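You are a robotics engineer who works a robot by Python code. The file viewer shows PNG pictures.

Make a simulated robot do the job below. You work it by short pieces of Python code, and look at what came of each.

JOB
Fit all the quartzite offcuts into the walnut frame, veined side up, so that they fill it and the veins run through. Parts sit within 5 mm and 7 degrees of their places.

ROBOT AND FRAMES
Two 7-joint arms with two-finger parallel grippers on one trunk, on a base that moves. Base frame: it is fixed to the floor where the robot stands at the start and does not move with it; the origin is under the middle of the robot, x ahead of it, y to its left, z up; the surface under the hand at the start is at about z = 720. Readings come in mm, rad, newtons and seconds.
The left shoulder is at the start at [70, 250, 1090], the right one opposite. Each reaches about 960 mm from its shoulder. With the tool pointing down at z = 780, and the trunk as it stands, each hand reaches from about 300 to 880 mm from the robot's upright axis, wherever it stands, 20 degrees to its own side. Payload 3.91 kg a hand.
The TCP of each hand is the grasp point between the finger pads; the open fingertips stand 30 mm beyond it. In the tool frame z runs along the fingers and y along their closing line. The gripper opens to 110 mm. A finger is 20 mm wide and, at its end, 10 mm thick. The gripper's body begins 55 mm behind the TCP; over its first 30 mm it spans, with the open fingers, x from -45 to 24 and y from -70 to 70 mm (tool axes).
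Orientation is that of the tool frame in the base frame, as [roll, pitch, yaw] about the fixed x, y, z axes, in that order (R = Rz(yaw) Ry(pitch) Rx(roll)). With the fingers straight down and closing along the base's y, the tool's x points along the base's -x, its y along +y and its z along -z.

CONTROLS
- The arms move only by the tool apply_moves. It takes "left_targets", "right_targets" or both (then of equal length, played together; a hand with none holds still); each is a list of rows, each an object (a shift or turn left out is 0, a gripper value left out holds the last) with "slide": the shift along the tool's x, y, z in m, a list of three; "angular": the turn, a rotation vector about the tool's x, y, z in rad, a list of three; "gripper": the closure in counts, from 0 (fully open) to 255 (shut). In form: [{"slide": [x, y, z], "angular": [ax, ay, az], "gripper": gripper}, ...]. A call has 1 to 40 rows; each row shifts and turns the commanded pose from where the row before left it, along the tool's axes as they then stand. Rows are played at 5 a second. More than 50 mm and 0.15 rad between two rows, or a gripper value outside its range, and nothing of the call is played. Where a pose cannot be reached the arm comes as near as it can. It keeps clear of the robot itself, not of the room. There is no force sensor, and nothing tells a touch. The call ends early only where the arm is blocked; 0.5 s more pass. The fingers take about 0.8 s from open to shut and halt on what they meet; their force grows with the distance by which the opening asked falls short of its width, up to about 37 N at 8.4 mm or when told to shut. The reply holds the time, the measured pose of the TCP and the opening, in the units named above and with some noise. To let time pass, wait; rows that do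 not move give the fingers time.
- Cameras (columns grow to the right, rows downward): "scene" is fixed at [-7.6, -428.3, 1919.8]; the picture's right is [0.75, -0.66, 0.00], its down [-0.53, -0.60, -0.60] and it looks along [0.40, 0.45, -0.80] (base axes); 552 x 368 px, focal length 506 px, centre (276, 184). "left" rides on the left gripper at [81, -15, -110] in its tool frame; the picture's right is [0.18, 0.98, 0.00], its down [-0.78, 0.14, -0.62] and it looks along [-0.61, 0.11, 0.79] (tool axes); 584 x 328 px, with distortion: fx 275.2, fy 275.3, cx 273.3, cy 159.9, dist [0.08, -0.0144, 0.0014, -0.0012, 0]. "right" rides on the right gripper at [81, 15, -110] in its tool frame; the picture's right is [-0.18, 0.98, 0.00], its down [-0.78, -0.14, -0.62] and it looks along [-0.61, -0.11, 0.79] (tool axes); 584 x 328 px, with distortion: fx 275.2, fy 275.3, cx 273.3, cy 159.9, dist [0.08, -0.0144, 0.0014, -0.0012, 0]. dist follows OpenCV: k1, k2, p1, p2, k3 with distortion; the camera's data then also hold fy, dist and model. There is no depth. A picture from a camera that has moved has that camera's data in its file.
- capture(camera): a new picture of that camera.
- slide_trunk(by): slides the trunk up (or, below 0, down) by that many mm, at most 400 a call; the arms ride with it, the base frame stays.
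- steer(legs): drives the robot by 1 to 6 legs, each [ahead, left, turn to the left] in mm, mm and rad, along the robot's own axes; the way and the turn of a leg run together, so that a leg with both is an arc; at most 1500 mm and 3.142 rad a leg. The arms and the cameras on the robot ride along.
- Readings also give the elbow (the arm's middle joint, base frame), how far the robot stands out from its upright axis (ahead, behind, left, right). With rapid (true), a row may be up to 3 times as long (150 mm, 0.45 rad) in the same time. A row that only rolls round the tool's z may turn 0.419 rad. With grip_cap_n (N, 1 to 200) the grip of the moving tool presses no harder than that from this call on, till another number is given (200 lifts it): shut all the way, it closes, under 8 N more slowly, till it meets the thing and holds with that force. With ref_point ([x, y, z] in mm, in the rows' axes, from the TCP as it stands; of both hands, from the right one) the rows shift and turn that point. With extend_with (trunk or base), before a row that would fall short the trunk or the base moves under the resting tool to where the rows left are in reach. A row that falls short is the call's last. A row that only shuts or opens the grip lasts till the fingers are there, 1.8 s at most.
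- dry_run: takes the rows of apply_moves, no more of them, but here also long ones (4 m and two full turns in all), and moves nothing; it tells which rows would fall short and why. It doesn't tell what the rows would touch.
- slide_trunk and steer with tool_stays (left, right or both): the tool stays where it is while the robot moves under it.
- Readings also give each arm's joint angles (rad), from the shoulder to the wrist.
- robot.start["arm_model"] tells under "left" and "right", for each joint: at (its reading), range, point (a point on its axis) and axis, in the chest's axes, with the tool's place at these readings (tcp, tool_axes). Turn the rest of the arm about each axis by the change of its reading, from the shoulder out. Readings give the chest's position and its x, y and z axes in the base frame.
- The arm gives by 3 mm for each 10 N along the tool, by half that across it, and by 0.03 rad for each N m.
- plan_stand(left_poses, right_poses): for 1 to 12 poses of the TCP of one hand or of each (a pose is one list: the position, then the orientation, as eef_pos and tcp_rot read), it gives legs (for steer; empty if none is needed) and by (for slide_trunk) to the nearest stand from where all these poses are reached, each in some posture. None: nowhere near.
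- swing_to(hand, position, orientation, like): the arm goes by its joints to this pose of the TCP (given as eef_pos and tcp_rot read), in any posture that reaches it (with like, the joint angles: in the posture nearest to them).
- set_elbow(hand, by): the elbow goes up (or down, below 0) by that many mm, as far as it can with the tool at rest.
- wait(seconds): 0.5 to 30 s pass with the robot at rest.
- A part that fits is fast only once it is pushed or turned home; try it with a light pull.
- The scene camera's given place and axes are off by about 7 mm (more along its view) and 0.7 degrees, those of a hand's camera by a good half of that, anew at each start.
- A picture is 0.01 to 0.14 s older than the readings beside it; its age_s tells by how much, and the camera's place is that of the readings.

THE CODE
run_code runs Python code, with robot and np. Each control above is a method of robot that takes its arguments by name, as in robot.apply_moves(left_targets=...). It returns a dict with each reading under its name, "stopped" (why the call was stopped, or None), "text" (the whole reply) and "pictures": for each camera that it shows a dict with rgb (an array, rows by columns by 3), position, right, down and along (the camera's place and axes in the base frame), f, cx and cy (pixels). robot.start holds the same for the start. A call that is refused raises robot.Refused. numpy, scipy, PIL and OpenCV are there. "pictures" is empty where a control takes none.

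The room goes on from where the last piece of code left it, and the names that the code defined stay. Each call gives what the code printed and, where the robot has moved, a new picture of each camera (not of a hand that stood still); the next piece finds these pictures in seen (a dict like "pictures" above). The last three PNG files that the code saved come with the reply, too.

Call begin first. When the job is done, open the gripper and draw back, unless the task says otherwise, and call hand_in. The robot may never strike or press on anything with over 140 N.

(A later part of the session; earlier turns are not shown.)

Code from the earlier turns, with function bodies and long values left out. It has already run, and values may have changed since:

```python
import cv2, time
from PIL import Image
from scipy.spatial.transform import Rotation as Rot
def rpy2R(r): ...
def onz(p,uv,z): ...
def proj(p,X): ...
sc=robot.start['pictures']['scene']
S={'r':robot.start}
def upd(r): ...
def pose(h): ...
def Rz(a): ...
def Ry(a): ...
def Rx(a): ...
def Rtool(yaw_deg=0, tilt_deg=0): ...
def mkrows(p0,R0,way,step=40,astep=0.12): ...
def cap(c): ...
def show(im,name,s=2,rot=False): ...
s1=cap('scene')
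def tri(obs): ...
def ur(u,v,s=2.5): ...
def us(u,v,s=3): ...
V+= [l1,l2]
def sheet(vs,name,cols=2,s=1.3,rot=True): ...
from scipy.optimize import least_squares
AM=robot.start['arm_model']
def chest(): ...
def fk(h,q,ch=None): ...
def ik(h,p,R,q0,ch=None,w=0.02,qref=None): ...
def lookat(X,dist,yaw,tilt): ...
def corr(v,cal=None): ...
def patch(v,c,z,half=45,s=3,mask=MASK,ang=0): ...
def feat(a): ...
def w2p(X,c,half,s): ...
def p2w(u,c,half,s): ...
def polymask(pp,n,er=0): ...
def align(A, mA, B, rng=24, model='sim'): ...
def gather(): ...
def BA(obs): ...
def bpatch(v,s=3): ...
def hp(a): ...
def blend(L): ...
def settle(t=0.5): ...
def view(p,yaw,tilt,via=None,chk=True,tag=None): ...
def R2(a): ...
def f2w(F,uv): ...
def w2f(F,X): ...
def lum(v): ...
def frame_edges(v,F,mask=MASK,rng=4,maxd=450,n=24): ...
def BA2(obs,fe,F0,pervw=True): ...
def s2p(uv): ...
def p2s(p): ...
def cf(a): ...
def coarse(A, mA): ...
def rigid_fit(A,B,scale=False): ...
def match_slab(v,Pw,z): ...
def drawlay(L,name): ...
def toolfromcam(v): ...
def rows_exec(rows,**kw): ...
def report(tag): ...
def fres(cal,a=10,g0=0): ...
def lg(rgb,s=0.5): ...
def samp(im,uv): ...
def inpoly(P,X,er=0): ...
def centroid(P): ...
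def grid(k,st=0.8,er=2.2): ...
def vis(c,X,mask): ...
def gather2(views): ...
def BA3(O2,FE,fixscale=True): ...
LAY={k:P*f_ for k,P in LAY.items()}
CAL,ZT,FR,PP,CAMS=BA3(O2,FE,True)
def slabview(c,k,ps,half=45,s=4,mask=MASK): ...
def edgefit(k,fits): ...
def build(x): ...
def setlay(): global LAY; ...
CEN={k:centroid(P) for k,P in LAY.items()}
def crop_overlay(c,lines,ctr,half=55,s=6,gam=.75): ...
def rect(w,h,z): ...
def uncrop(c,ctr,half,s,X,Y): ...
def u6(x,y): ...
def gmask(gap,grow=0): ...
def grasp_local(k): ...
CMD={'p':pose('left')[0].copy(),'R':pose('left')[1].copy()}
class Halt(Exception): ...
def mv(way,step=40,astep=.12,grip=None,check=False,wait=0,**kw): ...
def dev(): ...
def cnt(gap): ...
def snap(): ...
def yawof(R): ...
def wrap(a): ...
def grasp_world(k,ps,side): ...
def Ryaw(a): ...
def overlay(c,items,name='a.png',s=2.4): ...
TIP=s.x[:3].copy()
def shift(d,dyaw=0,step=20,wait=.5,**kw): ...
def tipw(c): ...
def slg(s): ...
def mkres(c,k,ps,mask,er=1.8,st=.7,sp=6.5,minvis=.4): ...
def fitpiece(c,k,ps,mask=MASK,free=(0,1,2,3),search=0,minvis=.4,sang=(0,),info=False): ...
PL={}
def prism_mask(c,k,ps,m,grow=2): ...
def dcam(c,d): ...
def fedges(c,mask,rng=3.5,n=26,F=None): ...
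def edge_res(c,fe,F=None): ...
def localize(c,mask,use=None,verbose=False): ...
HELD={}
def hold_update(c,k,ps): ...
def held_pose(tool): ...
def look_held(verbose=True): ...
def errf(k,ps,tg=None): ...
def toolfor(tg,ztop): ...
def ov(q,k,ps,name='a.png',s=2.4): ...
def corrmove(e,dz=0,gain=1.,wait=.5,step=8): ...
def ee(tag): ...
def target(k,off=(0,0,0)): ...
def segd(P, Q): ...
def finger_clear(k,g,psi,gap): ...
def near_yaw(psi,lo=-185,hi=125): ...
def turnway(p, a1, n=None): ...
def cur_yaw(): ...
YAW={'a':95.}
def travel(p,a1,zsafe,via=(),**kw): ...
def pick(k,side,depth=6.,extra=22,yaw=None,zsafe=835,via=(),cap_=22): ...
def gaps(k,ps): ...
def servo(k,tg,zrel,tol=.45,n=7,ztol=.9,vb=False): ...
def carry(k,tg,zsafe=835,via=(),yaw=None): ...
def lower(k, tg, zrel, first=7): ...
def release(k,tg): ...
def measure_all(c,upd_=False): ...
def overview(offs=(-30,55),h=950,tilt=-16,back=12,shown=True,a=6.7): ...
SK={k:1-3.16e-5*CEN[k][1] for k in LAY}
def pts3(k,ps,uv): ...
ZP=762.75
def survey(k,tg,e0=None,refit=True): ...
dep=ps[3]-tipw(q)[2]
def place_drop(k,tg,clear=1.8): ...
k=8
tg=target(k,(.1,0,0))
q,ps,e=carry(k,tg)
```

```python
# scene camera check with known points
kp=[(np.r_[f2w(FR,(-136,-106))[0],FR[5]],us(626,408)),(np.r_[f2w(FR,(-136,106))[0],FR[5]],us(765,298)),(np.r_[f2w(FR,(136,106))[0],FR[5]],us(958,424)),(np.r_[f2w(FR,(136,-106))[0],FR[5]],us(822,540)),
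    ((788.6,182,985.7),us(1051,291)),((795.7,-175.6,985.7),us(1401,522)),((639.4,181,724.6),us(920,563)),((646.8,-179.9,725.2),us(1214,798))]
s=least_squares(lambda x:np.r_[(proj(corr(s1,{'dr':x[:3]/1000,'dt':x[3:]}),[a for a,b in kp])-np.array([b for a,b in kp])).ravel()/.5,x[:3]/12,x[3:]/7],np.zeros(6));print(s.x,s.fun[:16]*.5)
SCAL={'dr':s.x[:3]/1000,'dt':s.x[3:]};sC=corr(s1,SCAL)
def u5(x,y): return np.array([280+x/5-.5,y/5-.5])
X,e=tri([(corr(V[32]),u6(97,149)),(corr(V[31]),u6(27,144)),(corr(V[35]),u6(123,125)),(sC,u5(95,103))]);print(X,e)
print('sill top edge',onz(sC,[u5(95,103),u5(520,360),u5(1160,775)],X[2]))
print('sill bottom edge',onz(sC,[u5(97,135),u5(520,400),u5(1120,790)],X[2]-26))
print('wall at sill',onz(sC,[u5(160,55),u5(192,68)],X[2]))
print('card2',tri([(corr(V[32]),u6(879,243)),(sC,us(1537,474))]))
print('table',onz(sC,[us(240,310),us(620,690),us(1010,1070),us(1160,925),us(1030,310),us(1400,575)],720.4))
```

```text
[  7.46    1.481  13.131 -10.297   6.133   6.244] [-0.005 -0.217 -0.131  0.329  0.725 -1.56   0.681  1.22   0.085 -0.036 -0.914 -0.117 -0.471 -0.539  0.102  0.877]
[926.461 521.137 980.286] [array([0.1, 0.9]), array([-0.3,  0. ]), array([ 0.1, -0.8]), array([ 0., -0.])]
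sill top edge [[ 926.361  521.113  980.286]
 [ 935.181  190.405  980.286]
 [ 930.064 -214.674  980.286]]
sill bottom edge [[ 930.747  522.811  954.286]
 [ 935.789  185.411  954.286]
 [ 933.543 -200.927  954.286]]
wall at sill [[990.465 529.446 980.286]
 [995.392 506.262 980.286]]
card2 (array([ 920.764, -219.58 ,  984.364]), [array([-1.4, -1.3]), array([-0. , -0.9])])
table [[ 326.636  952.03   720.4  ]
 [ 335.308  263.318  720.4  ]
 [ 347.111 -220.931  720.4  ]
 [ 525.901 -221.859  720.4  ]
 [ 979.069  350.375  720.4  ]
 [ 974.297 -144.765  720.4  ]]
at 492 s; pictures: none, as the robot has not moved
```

```python
def sdbox(P,c,A,h):
    q=np.abs((P-c)@A)-h;return np.linalg.norm(np.maximum(q,0),axis=1)+np.minimum(q.max(1),0)
def obox(p0,p1,w,t,ey=(0,1,0)):
    p0,p1=np.array(p0,float),np.array(p1,float);a=p1-p0;L=np.linalg.norm(a);a/=L;ey=np.array(ey,float);ey-=a*(a@ey);ey/=np.linalg.norm(ey);n=np.cross(a,ey)
    return ((p0+p1)/2,np.c_[a,ey,n],np.array([L/2,w/2,t/2]))
def abox(x0,x1,y0,y1,z0,z1): return (np.array([x0+x1,y0+y1,z0+z1])/2,np.eye(3),np.array([x1-x0,y1-y0,z1-z0])/2)
ENV={'wall':abox(978,1300,-2000,2000,0,955),'wallL':abox(978,1300,500,2000,0,2500),'window':abox(1050,1300,-2000,2000,0,2500),'sill':abox(928,1100,-2000,526,952,983),
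 'board':obox((643,0,722),(794.5,3,986),366,8,(-.0197,1,0)),'strut':obox((818,0,722),(762,0,930),224,14),'foot':abox(640,836,-186,184,700,726),
 'card2':obox((785,-420,722),(924,-420,985),404,14),'card2b':abox(830,965,-620,-222,700,728)}
def envd(P,skip=()):
    return {n:sdbox(P,*b) for n,b in ENV.items() if n not in skip}
def boxpts(x0,x1,y0,y1,z0,z1,st=18):
    g=np.stack(np.meshgrid(*[np.linspace(a,b,max(2,int(abs(b-a)/st)+1)) for a,b in((x0,x1),(y0,y1),(z0,z1))]),-1).reshape(-1,3);return g
def toolpts(gap):
    return {'body':boxpts(-45,28,-66,66,-115,-55),'cam':boxpts(68,112,-38,8,-142,-94),'bracket':boxpts(30,90,-30,5,-150,-115),
            'fing':np.vstack([boxpts(-11,11,s*gap/2,s*(gap/2+19),-60,8) for s in(-1,1)]+[boxpts(-11,11,s*gap/2,s*(gap/2+11),8,30) for s in(-1,1)])}
ang=np.linspace(0,2*np.pi,16,endpoint=False)
def clearance(q,ch=None,gap=70,tool=None,detail=False):
    p,R,pts,axs=fk('left',q,ch)
    if tool is not None: pts=pts+(tool[0]-p);p,R=tool
    parts={n:(P@R.T+p,0) for n,P in toolpts(gap).items()}
    W=p-R[:,2]*190;a=axs[5];b=np.cross(a,R[:,2]);c_=np.cross(a,b)
    parts['drum']=(np.vstack([W+a*t+37*(np.cos(ang)[:,None]*b+np.sin(ang)[:,None]*c_) for t in(-45,-20,0,20,45)]),0)
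    parts['flange']=(np.vstack([p-R[:,2]*t+41*(np.cos(ang)[:,None]*R[:,0]+np.sin(ang)[:,None]*R[:,1]) for t in(115,135,155)]),0)
    parts['fore']=(np.linspace(W,pts[3],30)[1:],np.linspace(41,52,29));parts['elbow']=(pts[3][None],70);parts['upper']=(np.linspace(pts[3],pts[1],15),60)
    out=[]
    for n,(P,r) in parts.items():
        for m,d in envd(P).items(): out.append((float((d-r).min()),n,m))
    out.sort();return [(round(a,1),b,c) for a,b,c in out[:4]] if detail else out[0][0]
def chest_at(bx,by,hd,dz): return np.array([bx+2,by,1090.+dz]),Rz(np.radians(hd))
LO,HI=np.array(AM['left']['range']).T
def ikfam(p,R,ch,q0=None):
    # sample the elbow's circle: returns list of q
    out=[];sh=ch[0]+ch[1]@np.array(AM['left']['point'][1]);W=p-R[:,2]*190;d=np.linalg.norm(W-sh);L1,L2=400.5,370.5
    if d>L1+L2-3: return out
    u=(W-sh)/d;a=(L1**2-L2**2+d*d)/(2*d);r=np.sqrt(L1**2-a*a);up=np.array([0,0,1.])-u*u[2];up/=np.linalg.norm(up);lf=np.cross(up,u)
    q=np.array([1.6,1.2,-1.7,1.3,1.5,-1.3,0.] if q0 is None else q0)
    for sw in (80,60,40,20,0,-20):
        E=sh+a*u+r*(np.cos(np.radians(sw))*up+np.sin(np.radians(sw))*lf)
        def f(q):
            P,Q,pts,_=fk('left',q,ch);return np.r_[P-p,200*Rot.from_matrix(Q@R.T).as_rotvec(),.05*(pts[3]-E)]
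        s=least_squares(f,np.clip(q,LO+.02,HI-.02),bounds=(LO+.01,HI-.01),max_nfev=30);q=s.x
        if np.linalg.norm(s.fun[:6])<1: out.append((sw,q.copy()))
    return out
def Rlean(yaw,lx,ly=0):
    # lean: fingers point lx deg toward +x and ly deg toward +y
    return Rx(np.radians(ly))@Ry(-np.radians(lx))@Rtool(yaw,0)
t0=time.time()
for st in [(160,130,-45,200),(160,130,-70,200),(160,130,-70,320),(180,150,-90,250)]:
    ch=chest_at(*st);print('stand',st,'shoulder',(ch[0]+ch[1]@np.array(AM['left']['point'][1])).round())
    for p,R in [((893,68,755),Rlean(-90,10)),((900,-150,755),Rlean(-90,11,-5)),((870,-100,800),Rlean(-90,3))]:
        print('  ',p,[(sw,round(clearance(q,ch))) for sw,q in ikfam(np.array(p,float),R,ch)])
print(time.time()-t0)
```

```text
stand (160, 130, -45, 200) shoulder [ 385.  259. 1291.]
   (893, 68, 755) [(80, -10), (60, 4), (40, 9), (20, 10), (0, 10), (-20, 10)]
   (900, -150, 755) [(80, -14), (60, -6), (40, -3), (20, -3), (0, -3), (-20, -3)]
   (870, -100, 800) [(80, 9), (60, 9), (40, 8), (20, 7), (0, 7), (-20, 7)]
stand (160, 130, -70, 200) shoulder [ 418.  153. 1291.]
   (893, 68, 755) [(80, -6), (60, 6), (40, 12), (20, 13), (0, 12), (-20, 12)]
   (900, -150, 755) [(80, 1), (60, 10), (40, 12), (20, 12), (0, 12), (-20, 12)]
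   (870, -100, 800) [(80, 9), (60, 9), (40, 9), (20, 9), (0, 9), (-20, 9)]
stand (160, 130, -70, 320) shoulder [ 418.  153. 1411.]
   (893, 68, 755) [(80, 0), (60, 4), (40, 11), (20, 13), (0, 12), (-20, 12)]
   (900, -150, 755) [(80, -4), (60, 3), (40, 6), (20, 5), (0, 5), (-20, 5)]
   (870, -100, 800) [(80, 9), (60, 9), (40, 9), (20, 9), (0, 9), (-20, 9)]
stand (180, 150, -90, 250) shoulder [ 430.   84. 1341.]
   (893, 68, 755) [(20, 12), (0, 13), (-20, 13)]
   (900, -150, 755) [(60, 12), (40, 13), (20, 9), (0, 9), (-20, 9)]
   (870, -100, 800) [(80, 9), (60, 9), (40, 9), (20, 9), (0, 9), (-20, 9)]
11.055580377578735
at 492 s; pictures: none, as the robot has not moved
```

```python
def armover(img,q,tool,ch,gap,box=None,s=7,env=False):
    c=dict(sC);c['rgb']=img
    p,R,pts,axs=fk('left',q,ch);pts=pts+(tool[0]-p);p,R=tool;W=p-R[:,2]*190;a=axs[5];b=np.cross(a,R[:,2]);c_=np.cross(a,b)
    an=np.linspace(0,2*np.pi,40);L=[(W+a*t+37*(np.cos(an)[:,None]*b+np.sin(an)[:,None]*c_),(255,0,0)) for t in(-45,45)]
    L+=[(p-R[:,2]*135+41*(np.cos(an)[:,None]*R[:,0]+np.sin(an)[:,None]*R[:,1]),(255,255,0))]
    d=pts[3]-W;d/=np.linalg.norm(d);n=np.cross(d,W-c['position']);n/=np.linalg.norm(n)
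    for sg in(-1,1): L.append((np.linspace(W,pts[3],40)+sg*np.linspace(41,52,40)[:,None]*n,(0,0,255)))
    for nm,bx in (('body',(-45,28,-66,66,-115,-55)),('cam',(68,112,-38,8,-142,-94))):
        P=boxpts(*bx,st=6);on=sum(((P[:,i]==bx[2*i])|(P[:,i]==bx[2*i+1])).astype(int) for i in range(3))>=2;L.append((P[on]@R.T+p,(255,0,255)))
    u=proj(c,[W-R[:,2]*-40])[0];x0_,y0_=int(u[0]-75),int(u[1]-60)
    M=np.array([[s,0,-(x0_-.5)*s-.5],[0,s,-(y0_-.5)*s-.5]],float);im=cv2.warpAffine(img,M,(130*s,130*s),flags=cv2.INTER_CUBIC)
    for X,col in L:
        for t in proj(c,X)@M[:,:2].T+M[:,2]:
            if abs(t).max()<3000: cv2.circle(im,tuple(np.round(t).astype(int)),1,col,-1)
    return im
r0=robot.start
im1=armover(sc['rgb'],r0['left_joint angles'],(np.array(r0['left_eef_pos']),rpy2R(r0['left_tcp_rot'])),(np.array(r0['chest position']),np.eye(3)),110)
mv([((560,100,1000),Rtool(-60,0))],check=True,wait=.5);cur_yaw()
im2=armover(cap('scene')['rgb'],S['r']['left_joint angles'],pose('left'),chest(),50)
Image.fromarray(np.hstack([im1,im2])).save('a.png')
```

```text
at 495 s; pictures: scene, left, a.png
```

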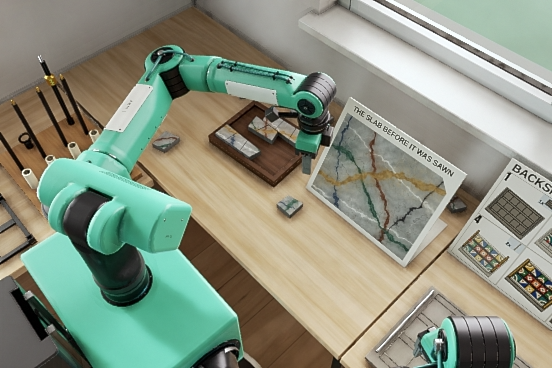

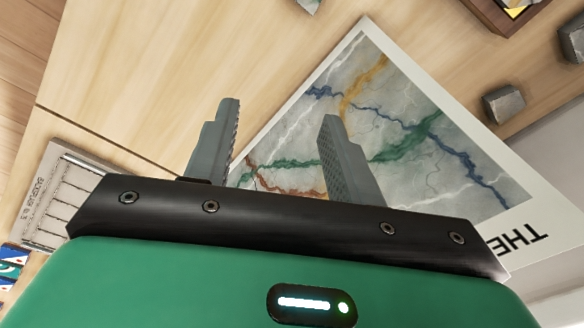

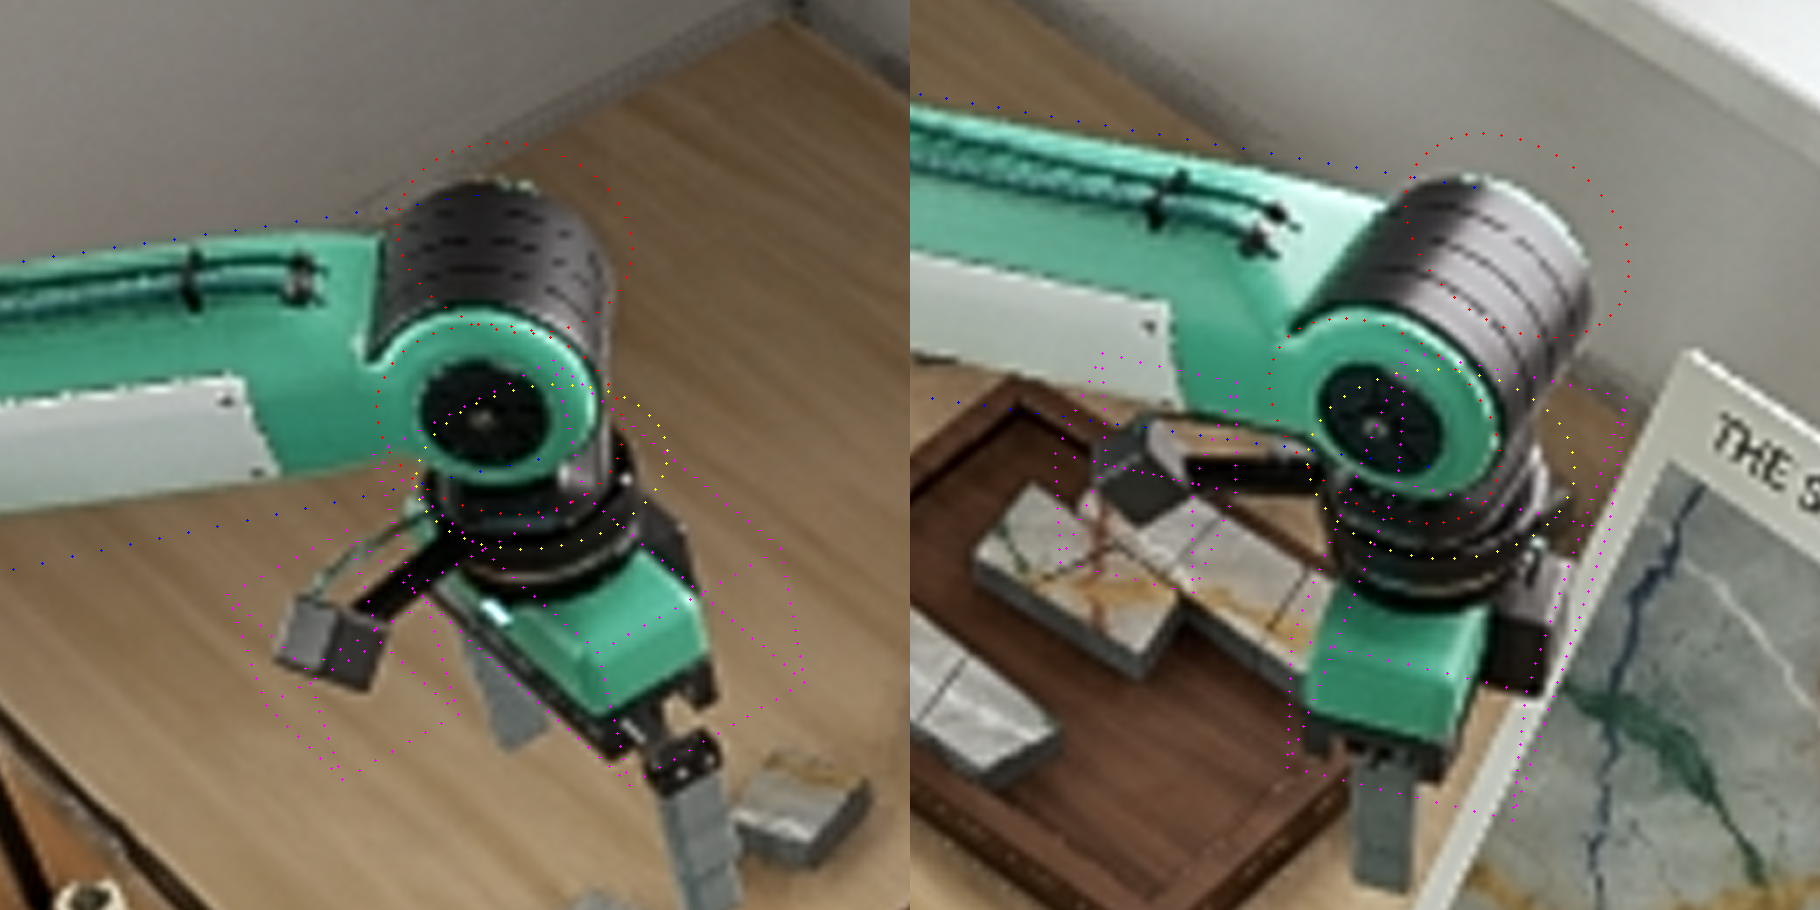

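```python
mv([((470,250,1050),Rtool(0,0))],check=True);cur_yaw()
r=upd(robot.slide_trunk(by=100));print(r['stopped'])
r=upd(robot.steer(legs=[[148,132,0],[0,0,float(np.radians(-20))]]));print(r['text'])
def resync():
    settle(.5);p,R=pose('left');v=cap('left');p2,_=toolfromcam(v);CMD['p']=(p+p2)/2;CMD['R']=R;cur_yaw();print('resync',CMD['p'],YAW['a'],S['r']['robot x, y, heading'])
resync()
```

```text
None
time: 501.8
left_eef_pos: [678.3, 204.5, 1150.6]
left_tcp_rot: [-3.138, -0.001, 2.788]
left_finger_gap: 49.2
left_joint angles: [1.758, 0.974, -1.368, 2.08, 1.843, -1.822, 1.155]
left_elbow: [632.6, 560.3, 1243.7]
right_eef_pos: [317.4, -378.7, 1192.4]
right_tcp_rot: [3.131, 0.059, 2.458]
right_finger_gap: 110.1
right_joint angles: [1.738, 1.56, -1.091, 2.286, -1.169, 2.005, -2.0]
right_elbow: [10.3, -511.0, 1207.5]
trunk travel left (down, up): [-630.0, 310.0]
robot x, y, heading: [147.2, 134.2, -0.356]
stands out: [523.0, 290.0, 644.0, 723.0]
chest position: [152.2, 132.0, 1194.1]
chest axes: [[0.9382, -0.3462, -0.0026], [0.3462, 0.9382, 0.0], [0.0025, -0.001, 1.0]]
resync [ 677.675  204.381 1150.728] -20.201865093274115 [147.2, 134.2, -0.354]
at 502 s; pictures: scene, right, left
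```

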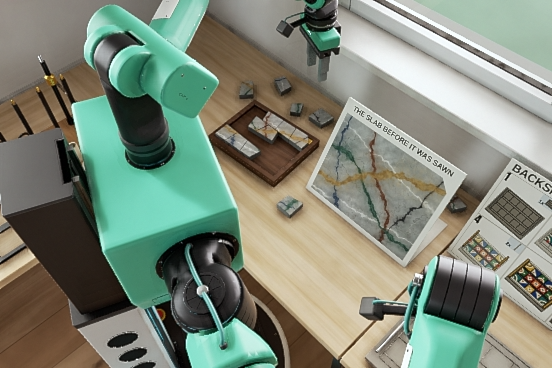

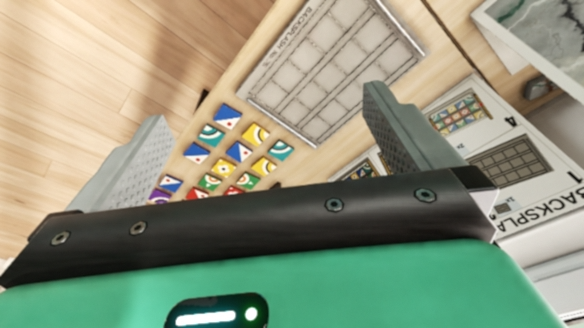

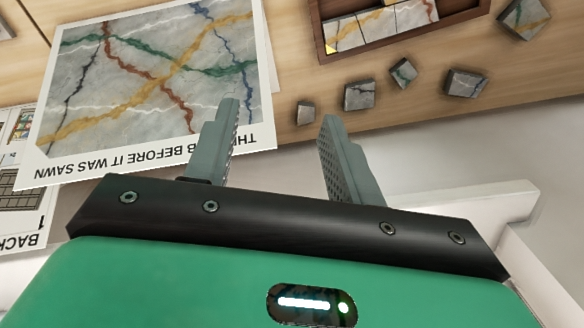

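```python
GUARD={'on':True,'thr':8.}
def ikfast(p,R,q,ch):
    q=np.array(q,float)
    for it in range(12):
        P,Q,pts,axs=fk('left',q,ch);e=np.r_[p-P,200*Rot.from_matrix(R@Q.T).as_rotvec()]
        if np.linalg.norm(e)<.2: break
        J=np.vstack([np.cross(axs,P-pts).T,200*axs.T]);q=np.clip(q+J.T@np.linalg.solve(J@J.T+25*np.eye(6),e),LO,HI)
    return q,np.linalg.norm(e)
def simulate(way,p=None,R=None,q=None,gap=None,st=20,ch=None):
    p=CMD['p'].copy() if p is None else np.array(p,float);R=CMD['R'].copy() if R is None else R;q=S['r']['left_joint angles'] if q is None else q;ch=ch or chest()
    gap=S['r']['left_finger_gap'] if gap is None else gap;worst=(1e9,)
    for row in mkrows(p,R,way,st,.15):
        p=p+R@np.array(row['slide'])*1000;R=R@Rot.from_rotvec(row['angular']).as_matrix();q,e=ikfast(p,R,q,ch)
        d=clearance(q,ch,gap,(p,R),True)[0]
        if d[0]<worst[0]: worst=(*d,p.round())
    return worst,q
_mv=mv
def mv(way,**kw):
    if GUARD['on']:
        w_,q=simulate(way)
        if w_[0]<GUARD['thr']: raise Halt(f'clearance {w_}')
    _mv(way,**kw)
def nowclear(): return clearance(S['r']['left_joint angles'],chest(),S['r']['left_finger_gap'],(CMD['p'],CMD['R']),True)
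mv([((640,330,1100),Rtool(0,0))],check=True);cur_yaw()
q=overview()
for k in (0,1,2,3):
    for side in(1,-1):
        g,psi,w=grasp_world(k,PP[k],side);o=[]
        for dz in (23,55,80):
            qq,e=ikfast(g+[0,0,dz],Ryaw(psi),np.r_[S['r']['left_joint angles'][:6],S['r']['left_joint angles'][6]+np.radians(near_yaw(psi))],chest());o.append((round(e),clearance(qq,chest(),w+22,None,True)[0]))
        print(k,side,round(near_yaw(psi)),qq.round(2),o,finger_clear(k,g,psi,w+22))
```

```text
d [ 0.4 -1.4 -0.8 -0.5 -0.1  0.2] sd [0.41 0.38 0.3 ] edges [12 26 21  0] rms 0.2 pcs  [4, 5, 7, 8, 10, 12, 13]
d [ 0.3 -0.6  0.2 -0.3 -0.2  0.4] sd [0.38 0.36 0.28] edges [22 16 21  9] rms 0.2 pcs  [4, 5, 7, 8, 10, 11, 13]
5 err [-0.04  0.1  -0.14] change [-0.12 -0.03 -0.02] spread [0.1 0.1]
4 err [-0.46 -0.25 -0.11] change [-0.07 -0.06 -0.02] spread [0.14 0.08]
7 err [-0.31 -0.21  0.04] change [-0.07 -0.11 -0.02] spread [0.18 0.05]
11 err [ 0.34  0.1  -0.16] change [ 0.   -0.01 -0.  ] spread [0. 0.]
10 err [ 0.72 -0.36  0.26] change [0.28 0.04 0.33] spread [0.02 0.14]
13 err [ 1.54 -0.54  0.05] change [ 0.43 -0.13 -0.16] spread [0.01 0.1 ]
12 err [-0.14 -0.12  0.23] change [ 0.17 -0.08 -0.14] spread [0. 0.]
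8 err [ 0.27 -0.57 -0.21] change [ 0.23 -0.14 -0.04] spread [0.06 0.07]
5 {4: 1.4, 'wall': 1.0}; 4 {5: 1.4, 7: 1.9, 'wall': 0.7}; 7 {4: 1.9, 'wall': 0.8}; 11 {10: 1.6, 'wall': 0.9}; 10 {11: 1.6, 13: 1.1, 8: 2.2, 'wall': 1.4}; 13 {10: 1.1, 12: 1.6, 8: 2.1, 'wall': 1.7}; 12 {13: 1.6, 8: 2.3}; 8 {10: 2.2, 13: 2.1, 12: 2.3}; 0 1 69 [ 1.26  1.26 -1.66  1.28  1.59 -1.17  1.57] [(0, (13.5, 'drum', 'sill')), (0, (9.8, 'flange', 'sill')), (0, (9.6, 'flange', 'sill'))] (np.float64(59.5), 1)
0 -1 -111 [ 1.26  1.26 -1.66  1.28  1.59 -1.17 -1.57] [(0, (13.5, 'drum', 'sill')), (0, (9.8, 'flange', 'sill')), (0, (9.6, 'flange', 'sill'))] (np.float64(59.5), 1)
1 1 47 [ 1.24  1.55 -1.74  1.56  1.57 -1.08  1.19] [(0, (125.0, 'body', 'wall')), (0, (110.9, 'body', 'sill')), (0, (104.1, 'body', 'sill'))] (np.float64(50.0), 'frame')
1 -1 -133 [ 1.24  1.55 -1.74  1.56  1.57 -1.08 -1.95] [(0, (122.1, 'cam', 'wall')), (0, (112.1, 'body', 'sill')), (0, (105.4, 'body', 'sill'))] (np.float64(50.0), 'frame')
2 1 35 [ 1.26  1.23 -1.66  1.57  1.46 -1.19  1.33] [(0, (37.0, 'drum', 'sill')), (0, (37.0, 'drum', 'sill')), (0, (25.8, 'body', 'sill'))] (np.float64(16.8), 3)
2 -1 -145 [ 1.26  1.23 -1.66  1.57  1.46 -1.19 -1.81] [(0, (37.0, 'drum', 'sill')), (0, (14.6, 'cam', 'sill')), (0, (-1.8, 'cam', 'sill'))] (np.float64(16.8), 3)
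3 1 -183 [ 1.28  1.04 -1.64  1.48  1.45 -1.24 -2.38] [(0, (-1.7, 'cam', 'wall')), (0, (-1.6, 'cam', 'wall')), (0, (-12.6, 'bracket', 'sill'))] (np.float64(23.1), 2)
3 -1 -3 [ 1.28  1.04 -1.64  1.48  1.45 -1.24  0.77] [(0, (4.0, 'drum', 'sill')), (0, (4.7, 'drum', 'sill')), (0, (11.4, 'drum', 'sill'))] (np.float64(23.1), 2)
at 511 s; pictures: scene, left, ov.png
```

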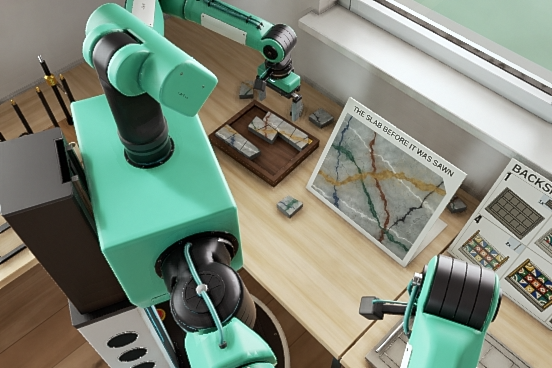

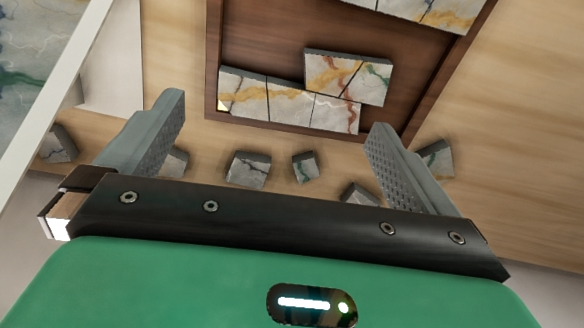

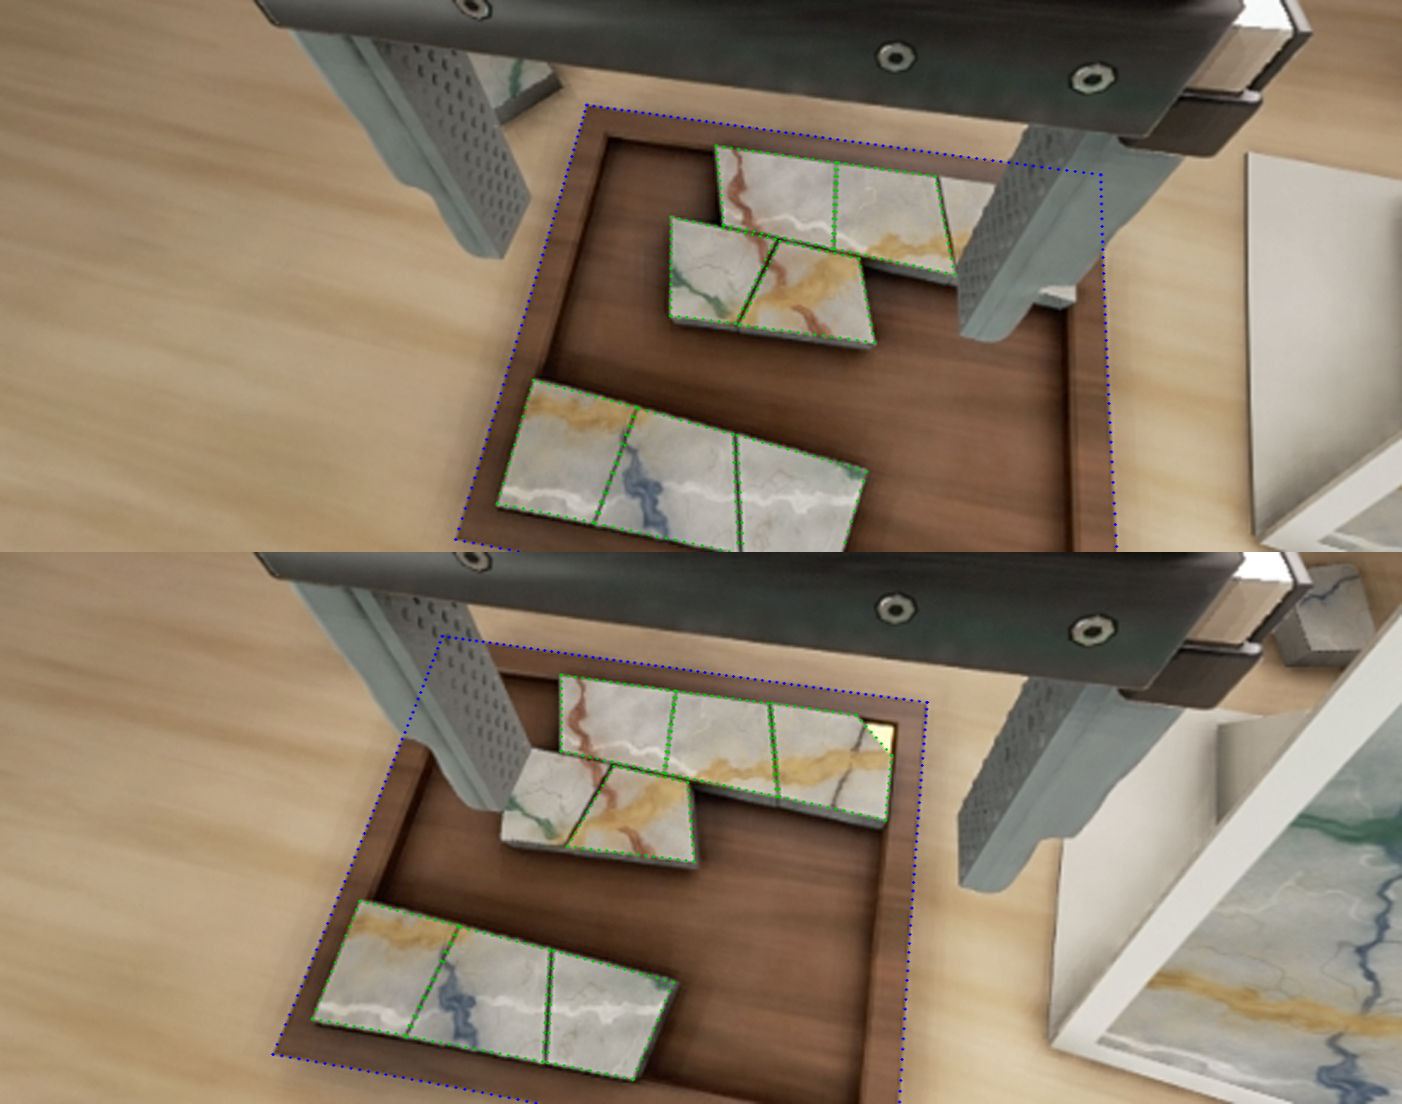

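```python
def lean_pick(k,side,lx,ly=0,depth=12.,extra=24,hover=20,yaw=None,lift=28,cap_=25,da=0):
    # assumes the hand is already near; goes to the hover pose and grasps
    ps=PP[k];g,psi,w=grasp_world(k,ps,side);a1=np.degrees(psi)+da
    R=Rlean(a1,lx,ly);rows_exec([{'gripper':cnt(w+extra)}])
    mv([(g+[0,0,hover]-R@TIP,R)],step=15,astep=.08,wait=.5,check=True);print('hover',nowclear())
    for it in range(4):
        c=snap();f=fitpiece(c,k,ps,c['mask'],search=4.5 if it==0 else 1.5,sang=(-.06,0,.06) if it==0 else (0,))
        if f is None or f[1]<.85: overlay(c,[(pts3(k,ps,LAY[k]),(255,0,0))]);raise Halt(f'bad fit {f}')
        ps=f[0];g2,psi2,_=grasp_world(k,ps,side);d=g2-[0,0,depth]-tipw(c)
        if it and np.linalg.norm(d)<1.8: break
        if it<3: mv([(CMD['p']+d,Rlean(np.degrees(psi2)+da,lx,ly))],step=8,wait=.5)
    print('  before closing',d.round(1),nowclear());overlay(c,[(pts3(k,ps,LAY[k]),(255,0,0))],'b.png')
    rows_exec([{'gripper':255}],grip_cap_n=cap_);settle(.6);gap=S['r']['left_finger_gap'];print('  gap',gap,'w',round(w,1))
    if abs(gap-w)>6: raise Halt('gap')
    p0,R0=c['tool'];shift([0,0,lift],step=7);PP.pop(k)
    c=snap();p,R=c['tool'];best=None
    # candidates: level, or rolled with the pads
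    yv=R[:,1];ax=np.cross([yv[0],yv[1],0],yv);rv=ax/np.hypot(yv[0],yv[1])
    for fr in (0,.5,1):
        X=np.array([ps[0],ps[1],ps[3]])+(p-p0);f=fitpiece(c,k,np.r_[X[:2],ps[2],X[2],rv[:2]*fr],c['mask'],search=3,sang=(-.05,0,.05),free=range(6))
        if f and (best is None or f[1]>best[1]): best=f
    hold6(c,k,best);overlay(c,[(pts3(k,best[0],LAY[k]),(255,0,0))])
def hold6(c,k,f):
    ps=f[0];p,R=c['tool'];Rp=Rot.from_rotvec([ps[4],ps[5],0]).as_matrix()@Rz(ps[2])
    HELD.update(k=k,p=R.T@(np.array([ps[0],ps[1],ps[3]])-p),R=R.T@Rp);print('  held ncc',f[1:],'p',HELD['p'].round(1),'tilt',np.degrees(ps[4:]).round(1),'gap',S['r']['left_finger_gap'])
    if f[1]<.85: raise Halt('held fit')
def pose6(tool):
    p,R=tool;Rp=R@HELD['R'];X=p+R@HELD['p'];z=Rp[:,2];ax=np.cross([0,0,1],z);n=np.linalg.norm(ax);rv=ax/max(n,1e-9)*np.arcsin(n)
    Y=Rot.from_rotvec(-rv).as_matrix()@Rp;return np.array([X[0],X[1],np.arctan2(Y[1,0],Y[0,0]),X[2],rv[0],rv[1]])
def tool6(xy,th,ztop):
    R=Rz(th)@HELD['R'].T;return np.array([xy[0],xy[1],ztop])-R@HELD['p'],R
def put(xy,th=None):
    k=HELD['k'];c=snap();hold6(c,k,fitpiece(c,k,pose6(c['tool']),c['mask'],free=range(6)))
    th=pose6((CMD['p'],CMD['R']))[2] if th is None else th
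    mv([tool6(xy,th,ZT+22)],step=20,wait=.5,check=True)
    for zt in (ZT+7,ZT+.8):
        c=snap();ps=pose6(c['tool']);zz=(ps[3]+pose6(pose('left'))[3])/2;shift([0,0,zt-zz],step=5)
    c=snap();ps=pose6(c['tool']);print('  releasing at',(ps[3]-ZT).round(1),np.degrees(ps[4:]).round(1))
    rows_exec([{'gripper':cnt(S['r']['left_finger_gap']+16)}]);settle(.6);shift([0,0,40],step=10);HELD.clear()
    c=snap();f=fitpiece(c,k,np.r_[ps[:3],ZT],c['mask'],search=3,sang=(-.05,0,.05));PP[k]=np.r_[f[0][:3],ZT];print('  staged',k,f,np.degrees(f[0][2]));overlay(c,[(pts3(k,f[0],LAY[k]),(255,0,0))]);cur_yaw()
mv([((760,520,880),Rlean(69,8)),((790,540,805),None)],check=True);cur_yaw()
lean_pick(0,1,8)
```

```text
hover [(32.1, 'body', 'wall'), (32.1, 'body', 'wallL'), (35.6, 'flange', 'sill'), (40.9, 'body', 'sill')]
  before closing [1.3 0.  0.6] [(32.7, 'body', 'wall'), (32.7, 'body', 'wallL'), (41.0, 'drum', 'sill'), (49.9, 'fing', 'wall')]
  gap 41.6 w 39.6
  held ncc (0.972, 0.98) p [-1.3 -0.6 16.7] tilt [ 0.8 -0.1] gap 41.6
at 525 s; pictures: scene, left, b.png, a.png
```

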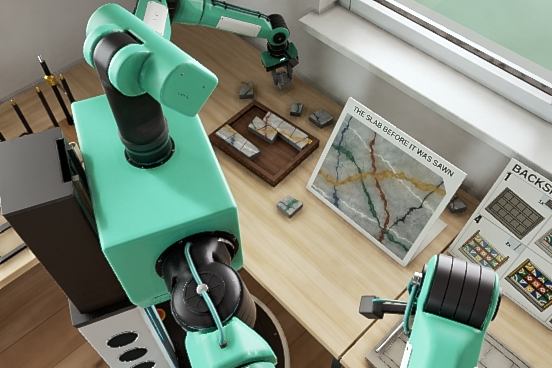

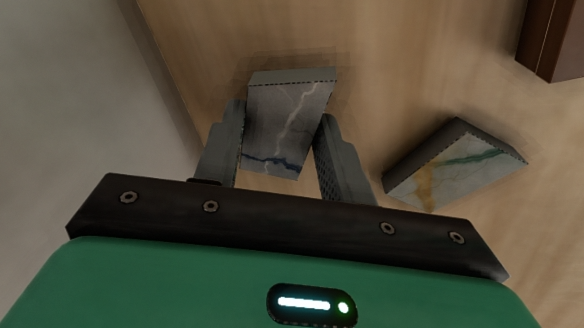

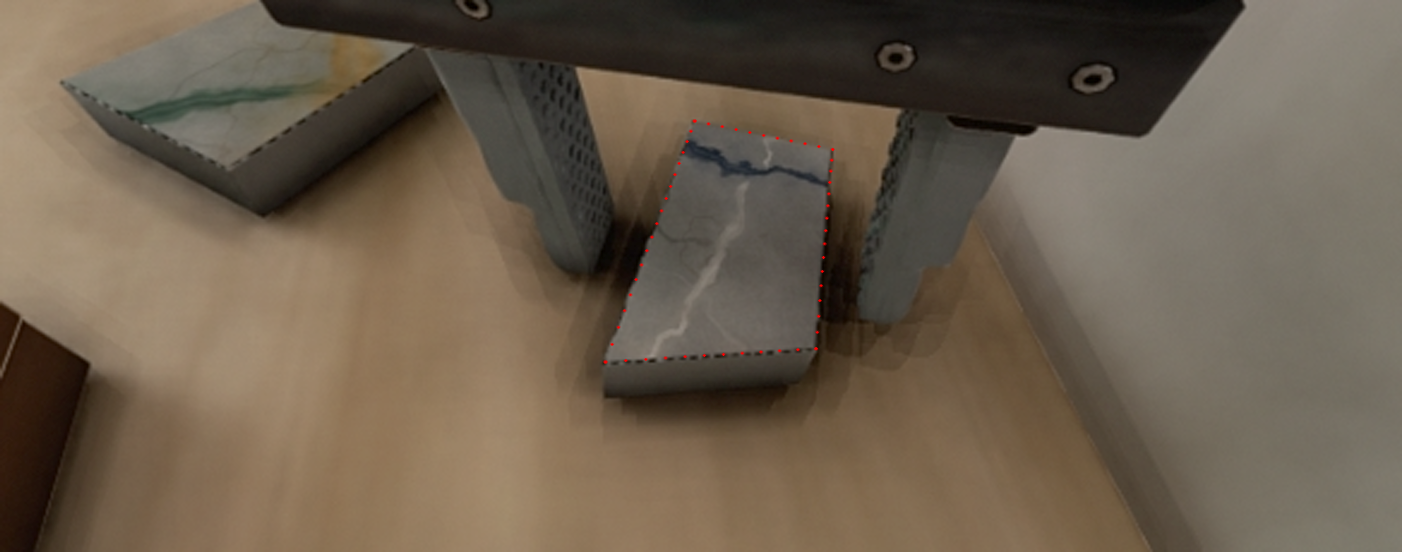

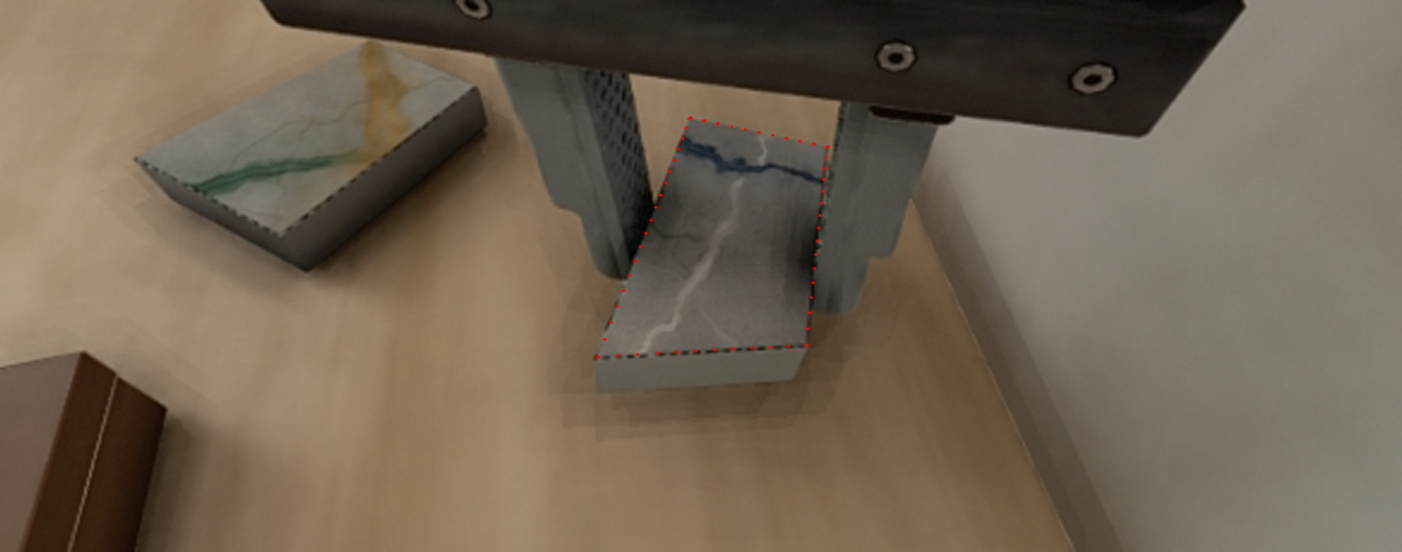

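```python
shift([-10,0,18],step=8);shift([-60,30,5],step=15)
put((660,630))
mv([(CMD['p']+[0,0,20],Ryaw(yawof(CMD['R'])))]);cur_yaw()
k=0;tg=target(k);pick(k,1,depth=5.5)
q,ps,e=carry(k,tg);ov(q,k,ps);
```

```text
held ncc (0.969, 0.98) p [-1.8 -0.4 17.6] tilt [ 1.2 -0.4] gap 41.6
  releasing at 1.9 [ 0.2 -0.1]
  staged 0 (array([659.587, 628.641,  -0.367, 740.939]), 0.987, 1.0) -21.00082816966334
pick 0 yaw 67 clear (np.float64(37.2), 1)
  before closing [-0.5 -0.2  0.3] q [0.942, 1.7, -1.716, 1.763, 1.494, -0.801, 1.611]
  held gap 39.8 w 39.6 ncc 0.968 p [ 0.9  0.5 22.7] depth 5.6 tilt [ 0.8 -0.1]
  z22.5: it 1 err [-0.16  0.28  0.09 22.58] {13: 3.4, 12: 2.5, 'wall': 0.8} sd [0.15 0.17 0.17] [5, 4, 13, 12]
at 551 s; pictures: scene, left, a.png
```

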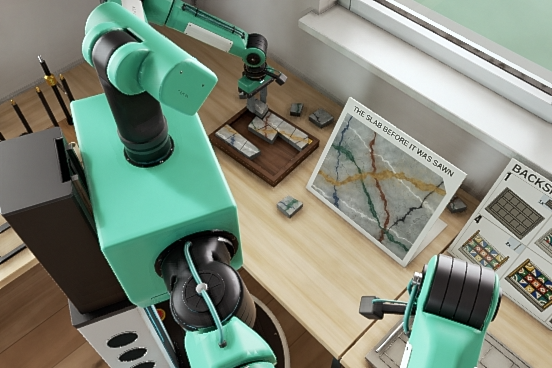

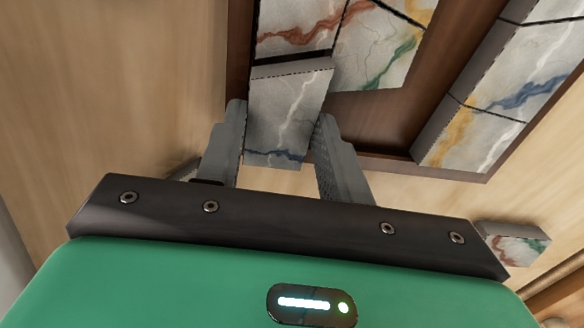

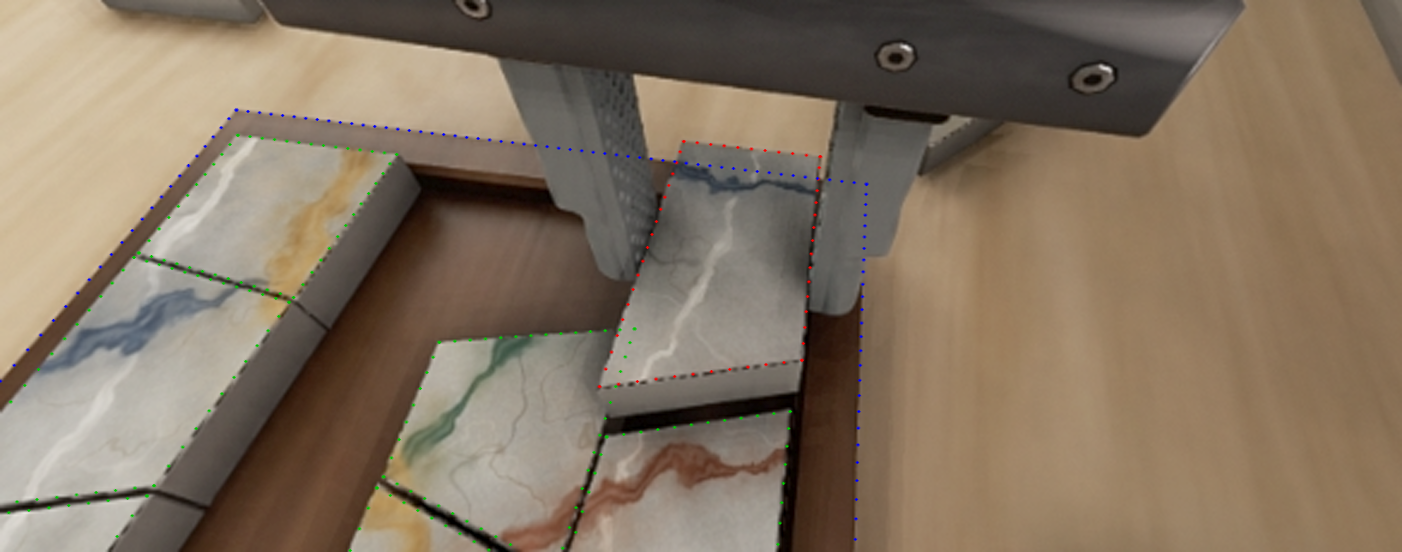

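```python
tg=target(k,(.6,-.25,0))
q,ps,e=lower(k,tg,1.2);release(k,tg)
k=9;tg=target(k,(.2,0,0));pick(k,-1,depth=5.3,via=[(580,300)])
q,ps,e=carry(k,tg,via=[(580,300)]);ov(q,k,ps,'c.png');
```

```text
down [-1.46  1.05  0.12 15.34] {13: 4.0, 12: 3.0, 'wall': 0.3} slip [ 0.  0. -0.]
  down [ 0.09 -0.07  0.09  8.23] {13: 2.8, 12: 1.9, 'wall': 1.4} slip [-0.1  0.   0.2]
  down [ 0.65 -0.37  0.12  1.62] {13: 2.3, 12: 1.7, 'wall': 1.7} slip [-0.1  0.   0.1]
  z1.2: it 2 err [-0.01 -0.23  0.11  1.23] {13: 2.9, 12: 1.8, 'wall': 1.6} sd [0.12 0.15 0.15] [5, 4, 13, 12]
d [ 0.4  0.  -0.  -0.2 -1.  -0.2] sd [0.17 0.2  0.18] edges [ 0 16  5 10] rms 0.3 pcs 5:0.99 4:0.99 13:0.99 12:0.99
PLACED 0 ncc 0.988 before [-0.02 -0.23  0.1   1.22] after [-0.23 -0.12  0.1 ] z 0.15 tilt [1.6 0.1] {13: 3.1, 12: 1.9, 'wall': 1.5}
pick 9 yaw 2 clear (np.float64(27.1), 'frame')
  before closing [-0.  -0.2 -0.1] q [0.569, 0.771, -1.194, 2.169, 0.799, -1.62, 1.623]
  held gap 51.1 w 50.6 ncc 0.99 p [ 0.3 -0.8 23.1] depth 5.3 tilt [ 0.2 -1. ]
  z22.5: it 2 err [ 0.14 -0.23 -0.21 22.51] {12: 1.3, 0: 1.8, 'wall': 1.4} sd [0.2  0.18 0.14] [5, 4, 12, 0]
at 583 s; pictures: scene, left, a.png, c.png
```

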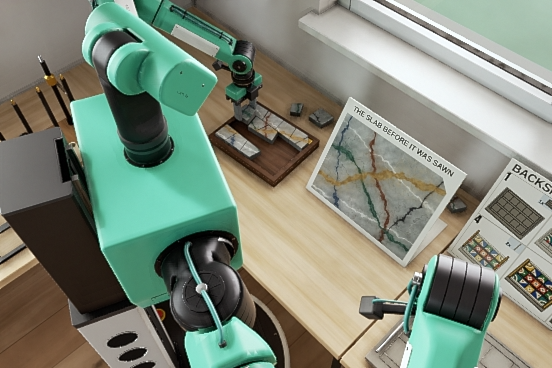

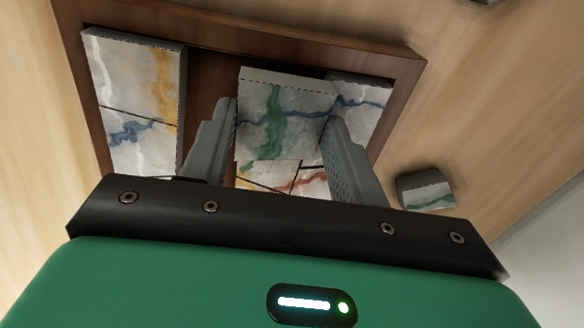

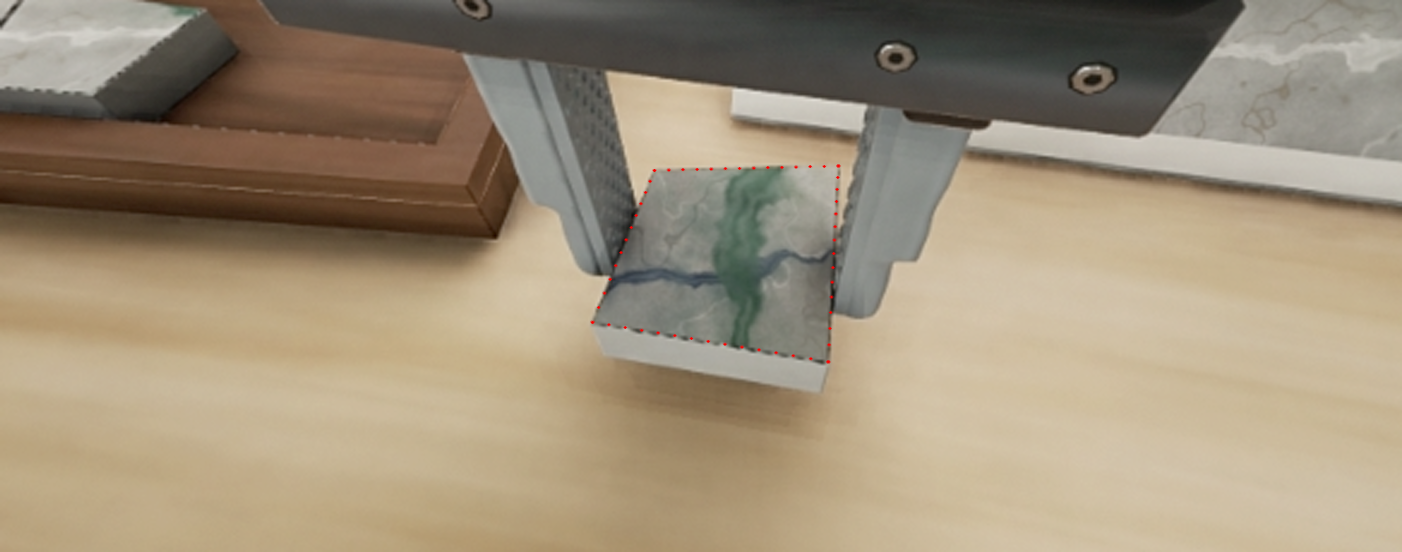

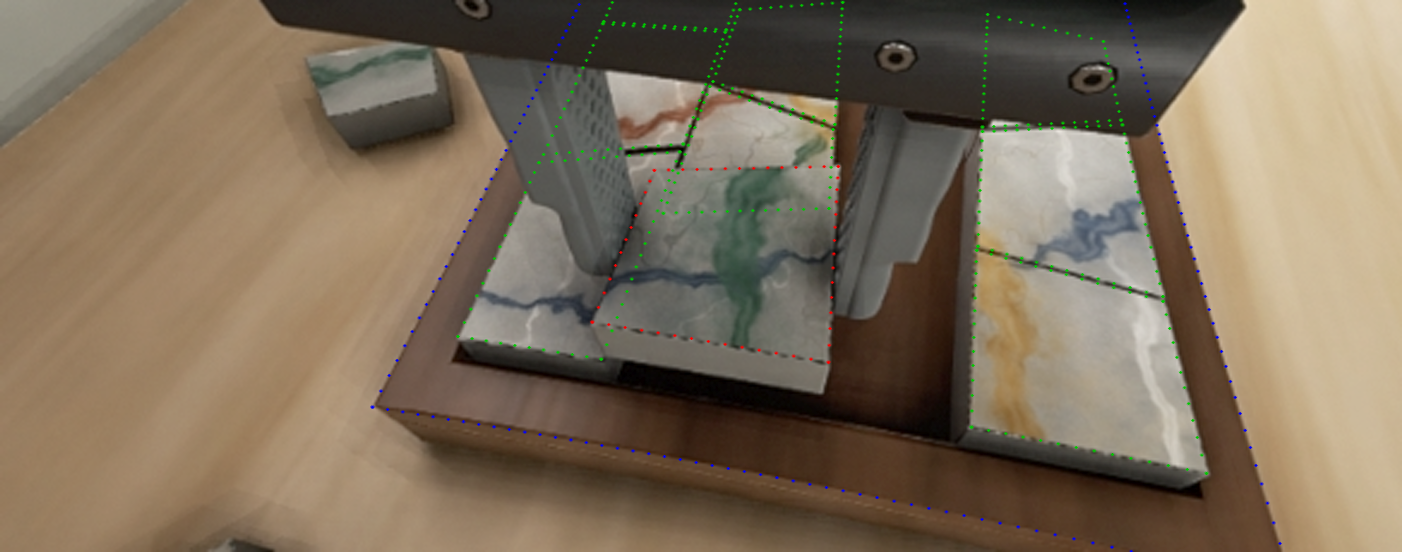

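```python
place_drop(k,tg)
k=2;tg=target(k);pick(k,1,depth=5.5,zsafe=820)
```

```text
down [-0.83 -0.47 -0.19 14.8 ] {12: 2.3, 0: 2.1, 'wall': 0.5} slip [ 0. -0. -0.]
  down [ 0.62  0.34 -0.22  8.75] {12: 0.7, 0: 1.2, 'wall': 1.9} slip [-0. -0.  0.]
  down [ 0.17 -0.4  -0.22  6.62] {12: 1.3, 0: 1.9, 'wall': 1.5} slip [ 0. -0. -0.]
  z7.1: it 0 err [ 0.22 -0.4  -0.22  6.54] {12: 1.3, 0: 1.9, 'wall': 1.5} sd [0.19 0.16 0.12] [5, 4, 12, 0]
  tip clearance 1.3
d [-0.4 -0.7 -0.9  0.1  0.6  1.2] sd [0.21 0.19 0.15] edges [ 0  0  6 12] rms 0.2 pcs 5:1.00 4:0.99 13:0.98 12:0.99 8:0.99 0:0.99
PLACED 9 ncc 0.992 before [ 0.19 -0.41 -0.22  6.58] after [-0.04 -0.22 -0.15] z -0.84 tilt [-1.3 -0.2] {12: 1.5, 0: 1.8, 'wall': 1.3}
pick 2 yaw 35 clear (np.float64(16.8), 3)
  before closing [ 0.4  0.4 -0.5] q [0.672, 1.131, -0.972, 1.51, 1.237, -1.309, 1.272]
  held gap 35.0 w 34.2 ncc 0.968 p [ 0.1 -0.4 23.9] depth 4.4 tilt [-1.5 -0.9]
at 600 s; pictures: scene, left, b.png, a.png
```

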